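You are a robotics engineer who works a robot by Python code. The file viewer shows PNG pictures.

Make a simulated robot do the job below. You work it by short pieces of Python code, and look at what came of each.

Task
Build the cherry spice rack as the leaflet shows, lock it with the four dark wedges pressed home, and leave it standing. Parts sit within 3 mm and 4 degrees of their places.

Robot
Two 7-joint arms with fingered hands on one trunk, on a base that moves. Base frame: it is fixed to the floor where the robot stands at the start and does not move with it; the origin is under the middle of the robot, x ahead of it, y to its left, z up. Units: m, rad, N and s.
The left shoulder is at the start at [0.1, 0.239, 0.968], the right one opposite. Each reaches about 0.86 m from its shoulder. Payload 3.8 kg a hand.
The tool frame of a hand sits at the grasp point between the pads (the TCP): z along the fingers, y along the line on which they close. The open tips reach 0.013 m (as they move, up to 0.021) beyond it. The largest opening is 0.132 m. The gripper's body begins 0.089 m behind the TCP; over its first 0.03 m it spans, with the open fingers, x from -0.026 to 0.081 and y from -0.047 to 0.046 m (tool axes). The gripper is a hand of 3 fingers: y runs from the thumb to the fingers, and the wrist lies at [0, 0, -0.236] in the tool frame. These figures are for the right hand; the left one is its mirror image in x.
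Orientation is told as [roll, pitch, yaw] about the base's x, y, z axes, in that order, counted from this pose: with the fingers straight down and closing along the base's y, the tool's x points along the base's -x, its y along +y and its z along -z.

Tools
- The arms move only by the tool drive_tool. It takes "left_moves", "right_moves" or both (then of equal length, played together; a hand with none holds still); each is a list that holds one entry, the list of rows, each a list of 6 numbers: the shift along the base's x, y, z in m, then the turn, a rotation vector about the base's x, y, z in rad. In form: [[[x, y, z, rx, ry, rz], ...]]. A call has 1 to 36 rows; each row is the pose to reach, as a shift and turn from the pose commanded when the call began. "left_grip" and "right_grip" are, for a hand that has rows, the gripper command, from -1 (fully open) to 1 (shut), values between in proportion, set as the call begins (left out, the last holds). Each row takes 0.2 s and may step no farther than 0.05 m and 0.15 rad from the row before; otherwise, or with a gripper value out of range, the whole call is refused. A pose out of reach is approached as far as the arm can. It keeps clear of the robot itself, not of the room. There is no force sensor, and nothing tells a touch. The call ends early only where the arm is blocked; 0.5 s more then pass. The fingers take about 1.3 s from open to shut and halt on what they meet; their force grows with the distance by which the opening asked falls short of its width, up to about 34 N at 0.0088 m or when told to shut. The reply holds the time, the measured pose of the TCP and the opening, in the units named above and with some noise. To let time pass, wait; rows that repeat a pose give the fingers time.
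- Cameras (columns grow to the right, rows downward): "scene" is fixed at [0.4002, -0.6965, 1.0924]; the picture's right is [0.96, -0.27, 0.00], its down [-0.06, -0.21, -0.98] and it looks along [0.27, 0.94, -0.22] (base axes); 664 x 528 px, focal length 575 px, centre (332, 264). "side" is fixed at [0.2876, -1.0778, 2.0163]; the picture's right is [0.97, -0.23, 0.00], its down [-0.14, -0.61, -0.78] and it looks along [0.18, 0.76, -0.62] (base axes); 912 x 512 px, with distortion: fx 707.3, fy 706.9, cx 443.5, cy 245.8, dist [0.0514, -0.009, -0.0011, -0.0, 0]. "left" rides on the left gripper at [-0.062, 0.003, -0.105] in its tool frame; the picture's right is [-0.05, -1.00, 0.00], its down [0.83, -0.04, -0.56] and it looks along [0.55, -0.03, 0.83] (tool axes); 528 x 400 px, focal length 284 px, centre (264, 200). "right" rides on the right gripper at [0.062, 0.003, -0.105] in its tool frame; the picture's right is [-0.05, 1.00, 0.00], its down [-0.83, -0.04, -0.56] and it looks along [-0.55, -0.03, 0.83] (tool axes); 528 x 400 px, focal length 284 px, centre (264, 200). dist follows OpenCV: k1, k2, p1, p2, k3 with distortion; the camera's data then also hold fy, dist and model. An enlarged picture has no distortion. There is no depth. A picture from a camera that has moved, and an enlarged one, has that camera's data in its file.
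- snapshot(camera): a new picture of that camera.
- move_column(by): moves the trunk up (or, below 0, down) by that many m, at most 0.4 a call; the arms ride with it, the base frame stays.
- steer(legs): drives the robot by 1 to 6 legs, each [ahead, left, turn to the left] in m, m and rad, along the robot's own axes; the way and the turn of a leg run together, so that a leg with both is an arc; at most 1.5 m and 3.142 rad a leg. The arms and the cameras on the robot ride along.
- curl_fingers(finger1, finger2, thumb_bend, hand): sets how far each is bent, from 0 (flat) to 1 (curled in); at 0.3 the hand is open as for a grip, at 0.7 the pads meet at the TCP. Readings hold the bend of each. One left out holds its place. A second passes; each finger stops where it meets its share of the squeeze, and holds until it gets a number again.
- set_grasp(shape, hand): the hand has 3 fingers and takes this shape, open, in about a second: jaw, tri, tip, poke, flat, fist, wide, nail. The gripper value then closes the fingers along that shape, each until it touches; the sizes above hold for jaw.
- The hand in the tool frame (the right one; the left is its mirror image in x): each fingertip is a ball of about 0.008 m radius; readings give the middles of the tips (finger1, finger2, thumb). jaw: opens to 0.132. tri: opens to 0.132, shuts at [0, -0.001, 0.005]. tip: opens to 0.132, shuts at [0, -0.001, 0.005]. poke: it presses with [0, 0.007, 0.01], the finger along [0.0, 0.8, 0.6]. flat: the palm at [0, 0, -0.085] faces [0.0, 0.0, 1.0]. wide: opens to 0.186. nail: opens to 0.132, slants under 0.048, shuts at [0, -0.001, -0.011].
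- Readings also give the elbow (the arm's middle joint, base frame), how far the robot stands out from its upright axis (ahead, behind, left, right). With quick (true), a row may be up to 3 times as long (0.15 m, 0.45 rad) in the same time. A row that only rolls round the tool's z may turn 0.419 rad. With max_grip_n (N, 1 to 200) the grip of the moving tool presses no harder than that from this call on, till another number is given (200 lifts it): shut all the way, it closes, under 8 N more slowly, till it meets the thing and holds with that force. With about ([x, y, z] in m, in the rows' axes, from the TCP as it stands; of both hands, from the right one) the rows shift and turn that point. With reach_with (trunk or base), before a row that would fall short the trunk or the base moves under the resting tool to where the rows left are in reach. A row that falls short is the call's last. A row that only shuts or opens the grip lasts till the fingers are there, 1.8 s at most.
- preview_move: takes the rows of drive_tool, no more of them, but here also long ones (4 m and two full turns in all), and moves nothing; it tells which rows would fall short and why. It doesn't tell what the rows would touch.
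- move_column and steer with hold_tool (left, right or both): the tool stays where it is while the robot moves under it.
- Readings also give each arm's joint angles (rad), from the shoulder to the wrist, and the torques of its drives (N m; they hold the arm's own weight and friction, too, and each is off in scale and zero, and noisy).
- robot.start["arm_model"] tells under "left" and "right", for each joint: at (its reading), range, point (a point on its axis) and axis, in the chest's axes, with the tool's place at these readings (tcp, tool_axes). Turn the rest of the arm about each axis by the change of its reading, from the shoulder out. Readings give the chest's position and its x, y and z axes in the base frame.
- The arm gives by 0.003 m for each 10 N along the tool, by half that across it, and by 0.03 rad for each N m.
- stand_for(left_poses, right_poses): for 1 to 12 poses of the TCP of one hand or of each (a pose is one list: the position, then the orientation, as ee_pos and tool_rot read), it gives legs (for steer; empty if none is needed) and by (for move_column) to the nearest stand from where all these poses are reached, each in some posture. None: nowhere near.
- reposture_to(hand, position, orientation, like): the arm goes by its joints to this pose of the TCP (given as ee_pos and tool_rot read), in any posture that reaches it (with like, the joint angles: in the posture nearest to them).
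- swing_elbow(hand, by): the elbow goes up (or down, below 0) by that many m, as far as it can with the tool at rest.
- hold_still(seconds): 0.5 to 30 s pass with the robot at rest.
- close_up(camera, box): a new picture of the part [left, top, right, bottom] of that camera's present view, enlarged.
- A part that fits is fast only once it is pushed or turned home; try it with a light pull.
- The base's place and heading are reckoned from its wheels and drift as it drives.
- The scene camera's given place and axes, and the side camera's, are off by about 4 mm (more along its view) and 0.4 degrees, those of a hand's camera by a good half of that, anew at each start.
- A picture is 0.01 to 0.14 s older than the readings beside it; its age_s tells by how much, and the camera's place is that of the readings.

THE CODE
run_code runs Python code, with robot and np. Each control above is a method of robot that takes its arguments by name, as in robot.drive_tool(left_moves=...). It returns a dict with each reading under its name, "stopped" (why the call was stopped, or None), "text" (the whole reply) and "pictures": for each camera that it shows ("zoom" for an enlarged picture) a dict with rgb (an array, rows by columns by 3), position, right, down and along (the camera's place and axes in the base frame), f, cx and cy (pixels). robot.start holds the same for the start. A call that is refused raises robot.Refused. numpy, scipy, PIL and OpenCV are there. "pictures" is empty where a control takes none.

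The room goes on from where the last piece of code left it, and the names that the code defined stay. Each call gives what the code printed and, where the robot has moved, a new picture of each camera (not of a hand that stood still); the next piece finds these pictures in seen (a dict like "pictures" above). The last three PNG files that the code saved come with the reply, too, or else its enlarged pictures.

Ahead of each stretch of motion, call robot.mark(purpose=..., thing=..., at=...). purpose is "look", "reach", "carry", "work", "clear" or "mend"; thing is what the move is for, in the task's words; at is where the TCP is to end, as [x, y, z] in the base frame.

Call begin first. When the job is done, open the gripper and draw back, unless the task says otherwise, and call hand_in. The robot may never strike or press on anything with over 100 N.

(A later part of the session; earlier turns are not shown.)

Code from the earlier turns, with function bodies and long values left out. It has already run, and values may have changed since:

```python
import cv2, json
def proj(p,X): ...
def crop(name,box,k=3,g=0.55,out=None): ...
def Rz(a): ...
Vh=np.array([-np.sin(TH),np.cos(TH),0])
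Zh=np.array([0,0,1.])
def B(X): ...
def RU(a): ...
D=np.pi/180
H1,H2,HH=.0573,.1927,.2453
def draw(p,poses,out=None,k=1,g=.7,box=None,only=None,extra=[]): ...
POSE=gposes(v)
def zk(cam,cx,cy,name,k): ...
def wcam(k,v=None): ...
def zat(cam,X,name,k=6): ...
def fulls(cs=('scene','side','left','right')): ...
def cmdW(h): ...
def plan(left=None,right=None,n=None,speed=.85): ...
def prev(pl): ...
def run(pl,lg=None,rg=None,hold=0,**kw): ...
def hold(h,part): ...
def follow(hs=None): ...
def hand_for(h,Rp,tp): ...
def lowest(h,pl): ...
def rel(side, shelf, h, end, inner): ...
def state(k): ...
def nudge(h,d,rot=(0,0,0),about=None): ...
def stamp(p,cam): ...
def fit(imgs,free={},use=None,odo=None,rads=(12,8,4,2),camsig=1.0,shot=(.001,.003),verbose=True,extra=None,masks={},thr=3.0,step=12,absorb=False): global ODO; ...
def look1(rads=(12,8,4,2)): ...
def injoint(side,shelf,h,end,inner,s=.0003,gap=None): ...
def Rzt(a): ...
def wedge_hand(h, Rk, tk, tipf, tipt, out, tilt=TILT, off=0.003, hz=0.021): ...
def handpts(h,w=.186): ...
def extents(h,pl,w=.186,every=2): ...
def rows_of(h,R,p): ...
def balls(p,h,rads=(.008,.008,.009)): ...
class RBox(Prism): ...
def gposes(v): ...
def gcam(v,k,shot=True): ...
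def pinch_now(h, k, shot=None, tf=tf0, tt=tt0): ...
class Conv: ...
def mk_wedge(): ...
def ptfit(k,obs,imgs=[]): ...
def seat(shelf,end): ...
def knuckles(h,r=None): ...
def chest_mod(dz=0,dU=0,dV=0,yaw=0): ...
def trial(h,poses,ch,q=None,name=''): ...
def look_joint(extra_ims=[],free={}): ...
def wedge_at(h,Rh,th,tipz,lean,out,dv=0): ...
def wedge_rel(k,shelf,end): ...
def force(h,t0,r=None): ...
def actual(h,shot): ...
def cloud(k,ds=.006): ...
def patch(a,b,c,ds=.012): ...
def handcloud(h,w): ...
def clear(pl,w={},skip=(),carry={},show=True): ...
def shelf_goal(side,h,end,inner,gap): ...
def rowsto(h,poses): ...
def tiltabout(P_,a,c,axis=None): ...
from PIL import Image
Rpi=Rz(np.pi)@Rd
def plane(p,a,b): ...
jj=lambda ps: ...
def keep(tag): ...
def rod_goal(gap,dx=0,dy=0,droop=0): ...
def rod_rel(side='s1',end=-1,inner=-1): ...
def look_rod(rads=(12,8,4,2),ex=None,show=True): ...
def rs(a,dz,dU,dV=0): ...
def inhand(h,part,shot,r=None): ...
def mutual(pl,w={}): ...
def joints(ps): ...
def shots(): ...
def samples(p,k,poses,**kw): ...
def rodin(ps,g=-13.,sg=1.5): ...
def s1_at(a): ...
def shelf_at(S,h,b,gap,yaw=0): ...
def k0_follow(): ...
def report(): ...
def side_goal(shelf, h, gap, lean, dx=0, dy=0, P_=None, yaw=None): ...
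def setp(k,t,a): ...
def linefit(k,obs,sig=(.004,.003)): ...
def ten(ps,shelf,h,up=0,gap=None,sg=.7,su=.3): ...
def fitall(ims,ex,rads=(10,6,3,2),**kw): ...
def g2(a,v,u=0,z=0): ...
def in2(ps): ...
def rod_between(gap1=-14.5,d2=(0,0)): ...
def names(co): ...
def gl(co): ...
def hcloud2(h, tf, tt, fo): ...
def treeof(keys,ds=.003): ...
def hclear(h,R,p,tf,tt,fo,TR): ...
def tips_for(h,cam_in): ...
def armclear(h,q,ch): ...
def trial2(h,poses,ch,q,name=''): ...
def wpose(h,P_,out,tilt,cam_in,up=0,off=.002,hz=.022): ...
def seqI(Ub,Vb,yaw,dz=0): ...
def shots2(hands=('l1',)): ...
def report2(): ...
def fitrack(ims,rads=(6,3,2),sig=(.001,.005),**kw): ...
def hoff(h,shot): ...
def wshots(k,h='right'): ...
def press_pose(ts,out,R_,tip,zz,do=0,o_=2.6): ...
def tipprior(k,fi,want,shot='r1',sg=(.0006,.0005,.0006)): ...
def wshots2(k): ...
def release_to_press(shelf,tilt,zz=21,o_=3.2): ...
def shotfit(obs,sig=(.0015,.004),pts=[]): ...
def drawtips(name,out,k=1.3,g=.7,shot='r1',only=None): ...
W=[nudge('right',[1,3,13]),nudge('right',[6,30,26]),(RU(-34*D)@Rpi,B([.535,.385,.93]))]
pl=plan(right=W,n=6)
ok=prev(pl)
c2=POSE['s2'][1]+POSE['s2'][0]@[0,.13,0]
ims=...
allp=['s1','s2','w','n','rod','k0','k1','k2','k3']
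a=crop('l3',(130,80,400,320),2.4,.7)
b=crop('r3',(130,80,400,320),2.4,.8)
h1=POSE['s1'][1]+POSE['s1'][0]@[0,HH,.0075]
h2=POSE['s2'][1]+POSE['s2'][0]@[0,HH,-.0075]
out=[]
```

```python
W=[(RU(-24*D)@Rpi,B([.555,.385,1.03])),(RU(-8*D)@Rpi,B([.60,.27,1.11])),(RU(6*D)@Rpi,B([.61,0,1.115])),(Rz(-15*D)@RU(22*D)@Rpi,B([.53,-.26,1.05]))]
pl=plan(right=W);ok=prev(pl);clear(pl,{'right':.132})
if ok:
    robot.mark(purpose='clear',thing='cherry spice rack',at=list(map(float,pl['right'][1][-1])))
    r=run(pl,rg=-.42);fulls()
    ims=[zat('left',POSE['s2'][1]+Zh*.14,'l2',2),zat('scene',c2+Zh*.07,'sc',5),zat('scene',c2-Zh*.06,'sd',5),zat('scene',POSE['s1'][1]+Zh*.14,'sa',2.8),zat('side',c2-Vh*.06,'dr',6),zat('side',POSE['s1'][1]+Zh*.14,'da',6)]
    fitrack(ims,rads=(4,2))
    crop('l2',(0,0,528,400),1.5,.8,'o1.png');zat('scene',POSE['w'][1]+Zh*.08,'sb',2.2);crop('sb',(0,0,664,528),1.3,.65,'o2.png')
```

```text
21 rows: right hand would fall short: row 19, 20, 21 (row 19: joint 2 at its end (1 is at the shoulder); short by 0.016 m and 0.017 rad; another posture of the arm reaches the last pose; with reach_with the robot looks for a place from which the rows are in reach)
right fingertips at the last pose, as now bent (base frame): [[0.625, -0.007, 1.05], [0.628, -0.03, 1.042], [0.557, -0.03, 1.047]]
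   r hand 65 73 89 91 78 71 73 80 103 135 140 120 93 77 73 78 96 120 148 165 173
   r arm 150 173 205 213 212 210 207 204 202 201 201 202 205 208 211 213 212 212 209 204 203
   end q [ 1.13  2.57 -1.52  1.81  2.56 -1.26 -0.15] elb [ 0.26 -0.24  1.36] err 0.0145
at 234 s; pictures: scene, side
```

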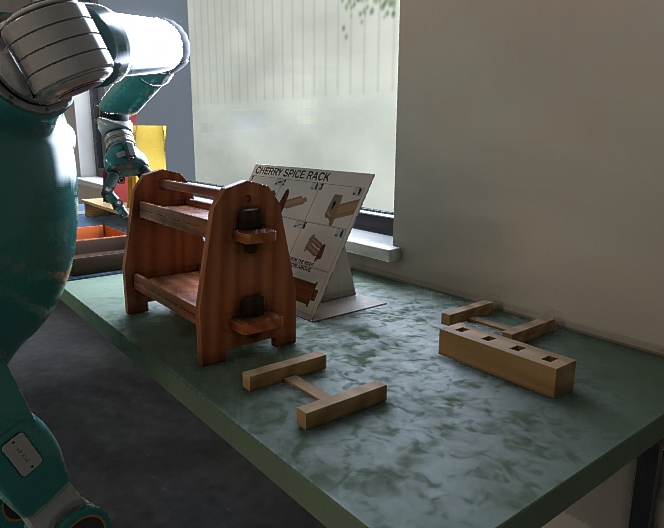

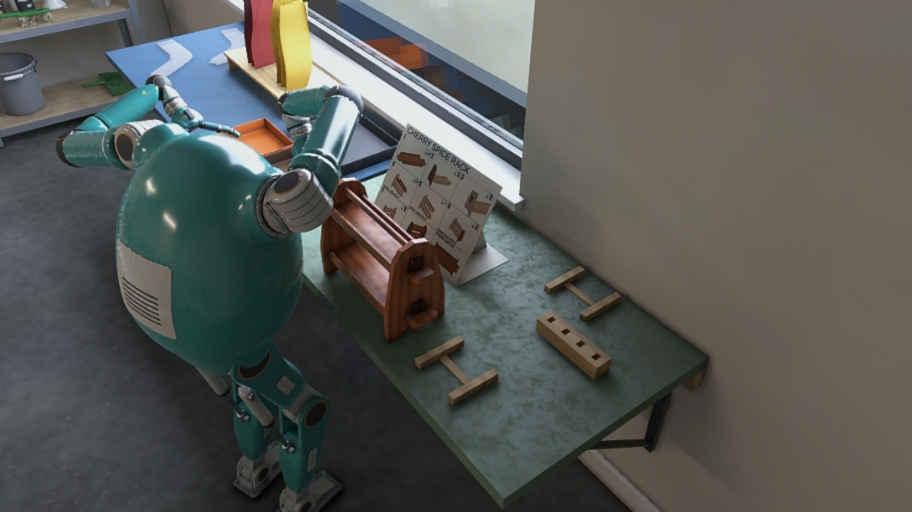

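```python
W=[(RU(-24*D)@Rpi,B([.555,.385,1.03])),(RU(-8*D)@Rpi,B([.60,.27,1.11])),(RU(0*D)@Rpi,B([.625,.02,1.12])),(RU(4*D)@Rpi,B([.62,-.19,1.10]))]
pl=plan(right=W);ok=prev(pl);clear(pl,{'right':.132})
if ok:
    robot.mark(purpose='clear',thing='cherry spice rack',at=list(map(float,pl['right'][1][-1])))
    r=run(pl,rg=-.42);fulls()
    ims=[zat('left',POSE['s2'][1]+Zh*.14,'l2',2),zat('scene',c2+Zh*.07,'sc',5),zat('scene',c2-Zh*.06,'sd',5),zat('scene',POSE['s1'][1]+Zh*.14,'sa',2.8),zat('side',c2-Vh*.06,'dr',6),zat('side',POSE['s1'][1]+Zh*.14,'da',6)]
    fitrack(ims,rads=(4,2))
    crop('l2',(0,0,528,400),1.5,.8,'o1.png');zat('scene',POSE['w'][1]+Zh*.08,'sb',2.2);crop('sb',(0,0,664,528),1.3,.65,'o2.png')
```

```text
19 rows: every row is in reach
   r hand 65 73 89 91 78 71 73 81 104 135 144 126 99 83 79 88 111 132 143
   r arm 150 173 204 213 212 210 207 205 203 202 202 203 204 206 208 209 210 211 211
   end q [ 1.84  2.24 -1.45  1.91  1.97 -1.72  0.4 ] elb [ 0.35 -0.29  1.27] err 0.0000
t 237.8 stopped None
  l T [0.3502 0.7081 0.951 ] w 0.1854 q [-0.12  1.18  0.47  1.75 -1.02  1.72  0.13] elb [0.026 0.751 1.056]
  r T [ 0.6252 -0.1821  1.1008] w 0.1317 q [ 2.07  2.24 -1.62  1.91  1.92 -1.79  0.43] elb [ 0.353 -0.292  1.257]
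   right lag mm [0.5 0.3 0.9] deg [ 0.01 -0.11  0.19]
  s1 moved [-0.05  0.2  -0.05] [-0.06  0.02  0.03] sd [0.4 0.4 0.3] [0.11 0.07 0.08]
  s2 moved [-0.19 -0.2  -0.08] [-0.08  0.   -0.03] sd [0.4 0.5 0.4] [0.15 0.07 0.16]
  w moved [-0.22 -0.07  0.15] [0.01 0.02 0.02] sd [0.4 0.4 0.4] [0.04 0.1  0.05]
  n moved [-0.2  -0.01  0.09] [ 0.01 -0.04  0.03] sd [0.4 0.4 0.4] [0.04 0.11 0.06]
  rod moved [0.01 0.27 0.08] [-0.08 -0.    0.04] sd [0.4 0.8 0.4] [0.08 0.29 0.12]
  in/found/all l2:s2 78/79/82 l2:rod 4/4/5 l2:s1 21/31/31 l2:n 15/18/21 l2:w 20/21/23 sc:s2 64/70/71 sc:rod 15/15/21 sc:s1 38/41/45 sc:n 18/28/28 sd:s2 60/61/76 sd:s1 33/33/37 sd:n 14/21/21 sd:w 24/34/34 sa:s2 21/25/29 sa:rod 13/15/18 sa:s1 115/117/137 sa:n 36/45/46 sa:w 43/51/56 dr:s2 29/29/79 dr:rod 7/9/22 dr:n 14/15/46 dr:w 13/23/28 da:s1 53/53/111 da:n 25/26/61 da:w 46/51/62
  cam {'left[': [0.4, 0.2, -0.5, 0.5, 1.2, 0.5], 'scene': [0.3, 0.1, -0.1, -0.0, 0.0, 0.1], 'side': [-0.0, 0.0, 0.0, -0.1, 0.2, 0.0]}
  peg tip vs hole: across -0.03 up -0.34 gap -13.59 mm; axis across -0.03 up 0.12 deg
  peg tip vs hole: across -0.41 up -0.40 gap -16.32 mm; axis across -0.20 up 0.09 deg
   s1 [ 0.5391 -0.0456  0.7497] [-0.12  0.09  0.  ]
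   w [0.5393 0.1118 0.807 ] [ 0.    0.09 -0.02]
   n [0.5393 0.1121 0.9422] [ 0.05 -0.04  0.03]
   s2 [0.5396 0.2696 0.7498] [-0.1   0.02 -0.17]
  s1: upper, lower
  tenon end vs slot: across -0.03  up -0.55  gap -54.99 mm; turn about U,V,Z [ 0.18 -0.13  0.02]
  tenon end vs slot: across 0.10  up -0.16  gap -54.97 mm; turn about U,V,Z [ 0.13 -0.   -0.02]
  s2: upper, lower
  tenon end vs slot: across -0.61  up -0.05  gap -54.49 mm; turn about U,V,Z [ 0.15 -0.06  0.19]
  tenon end vs slot: across -0.33  up 0.00  gap -54.44 mm; turn about U,V,Z [0.1  0.07 0.15]
at 238 s; pictures: scene, right, side, o1.png, o2.png
```

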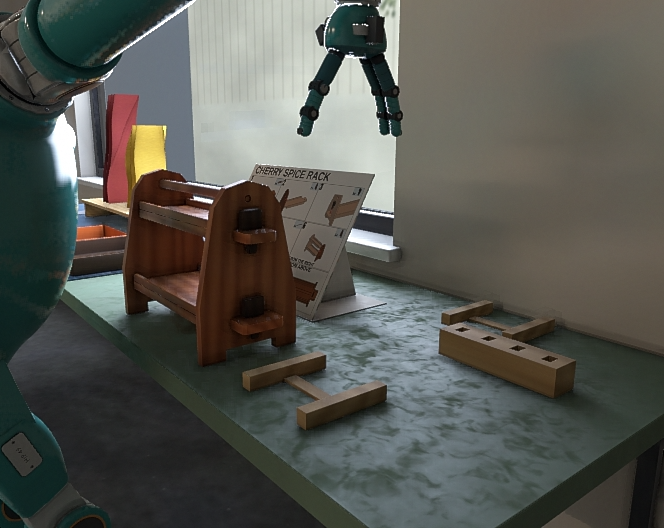

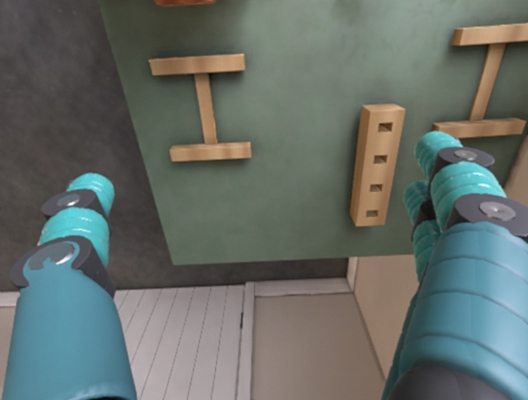

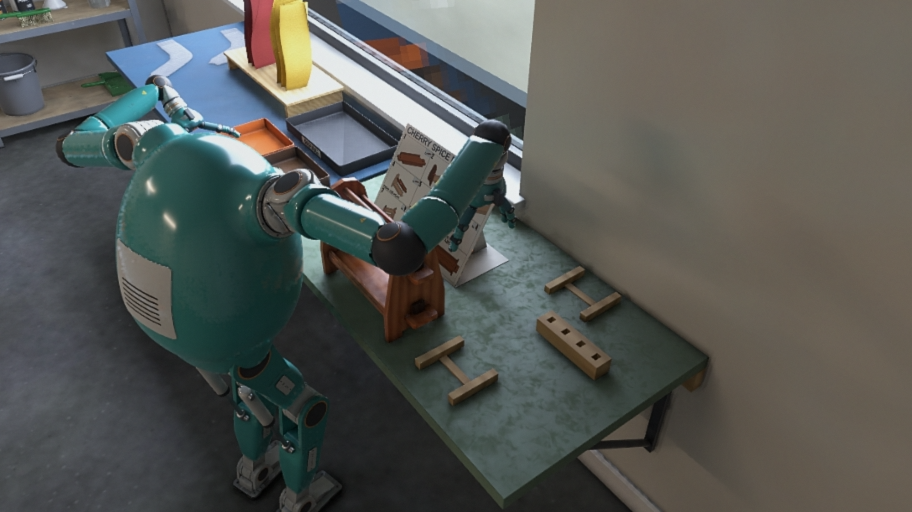

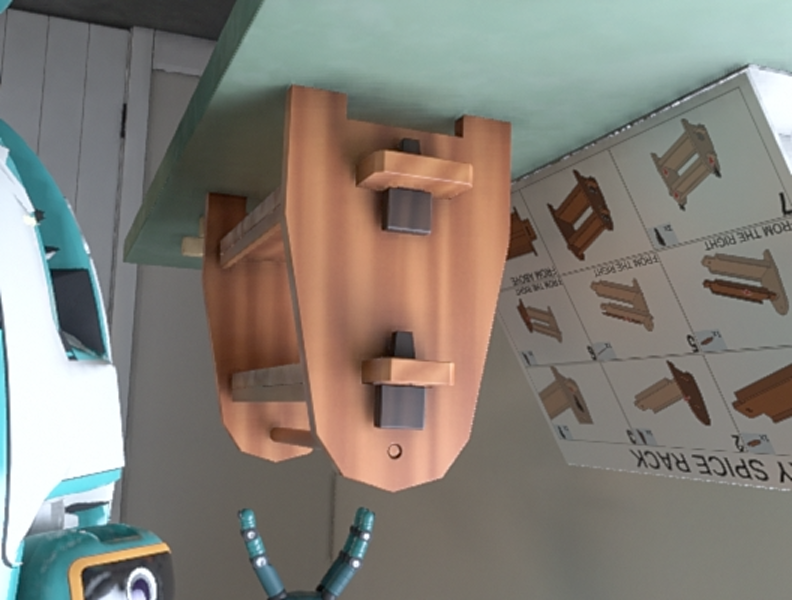

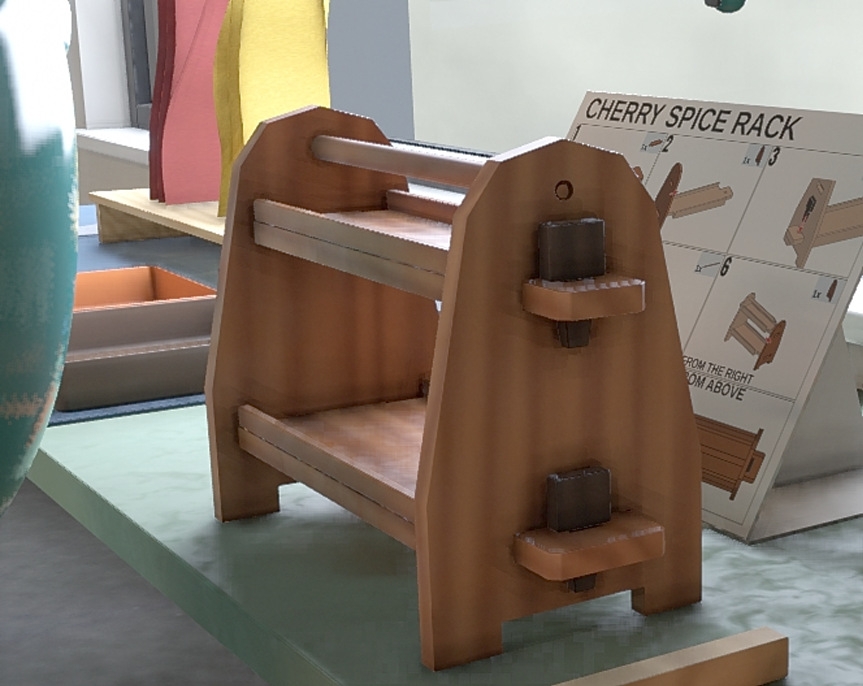

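Request:
hand_in()

```text
Handed in.
```

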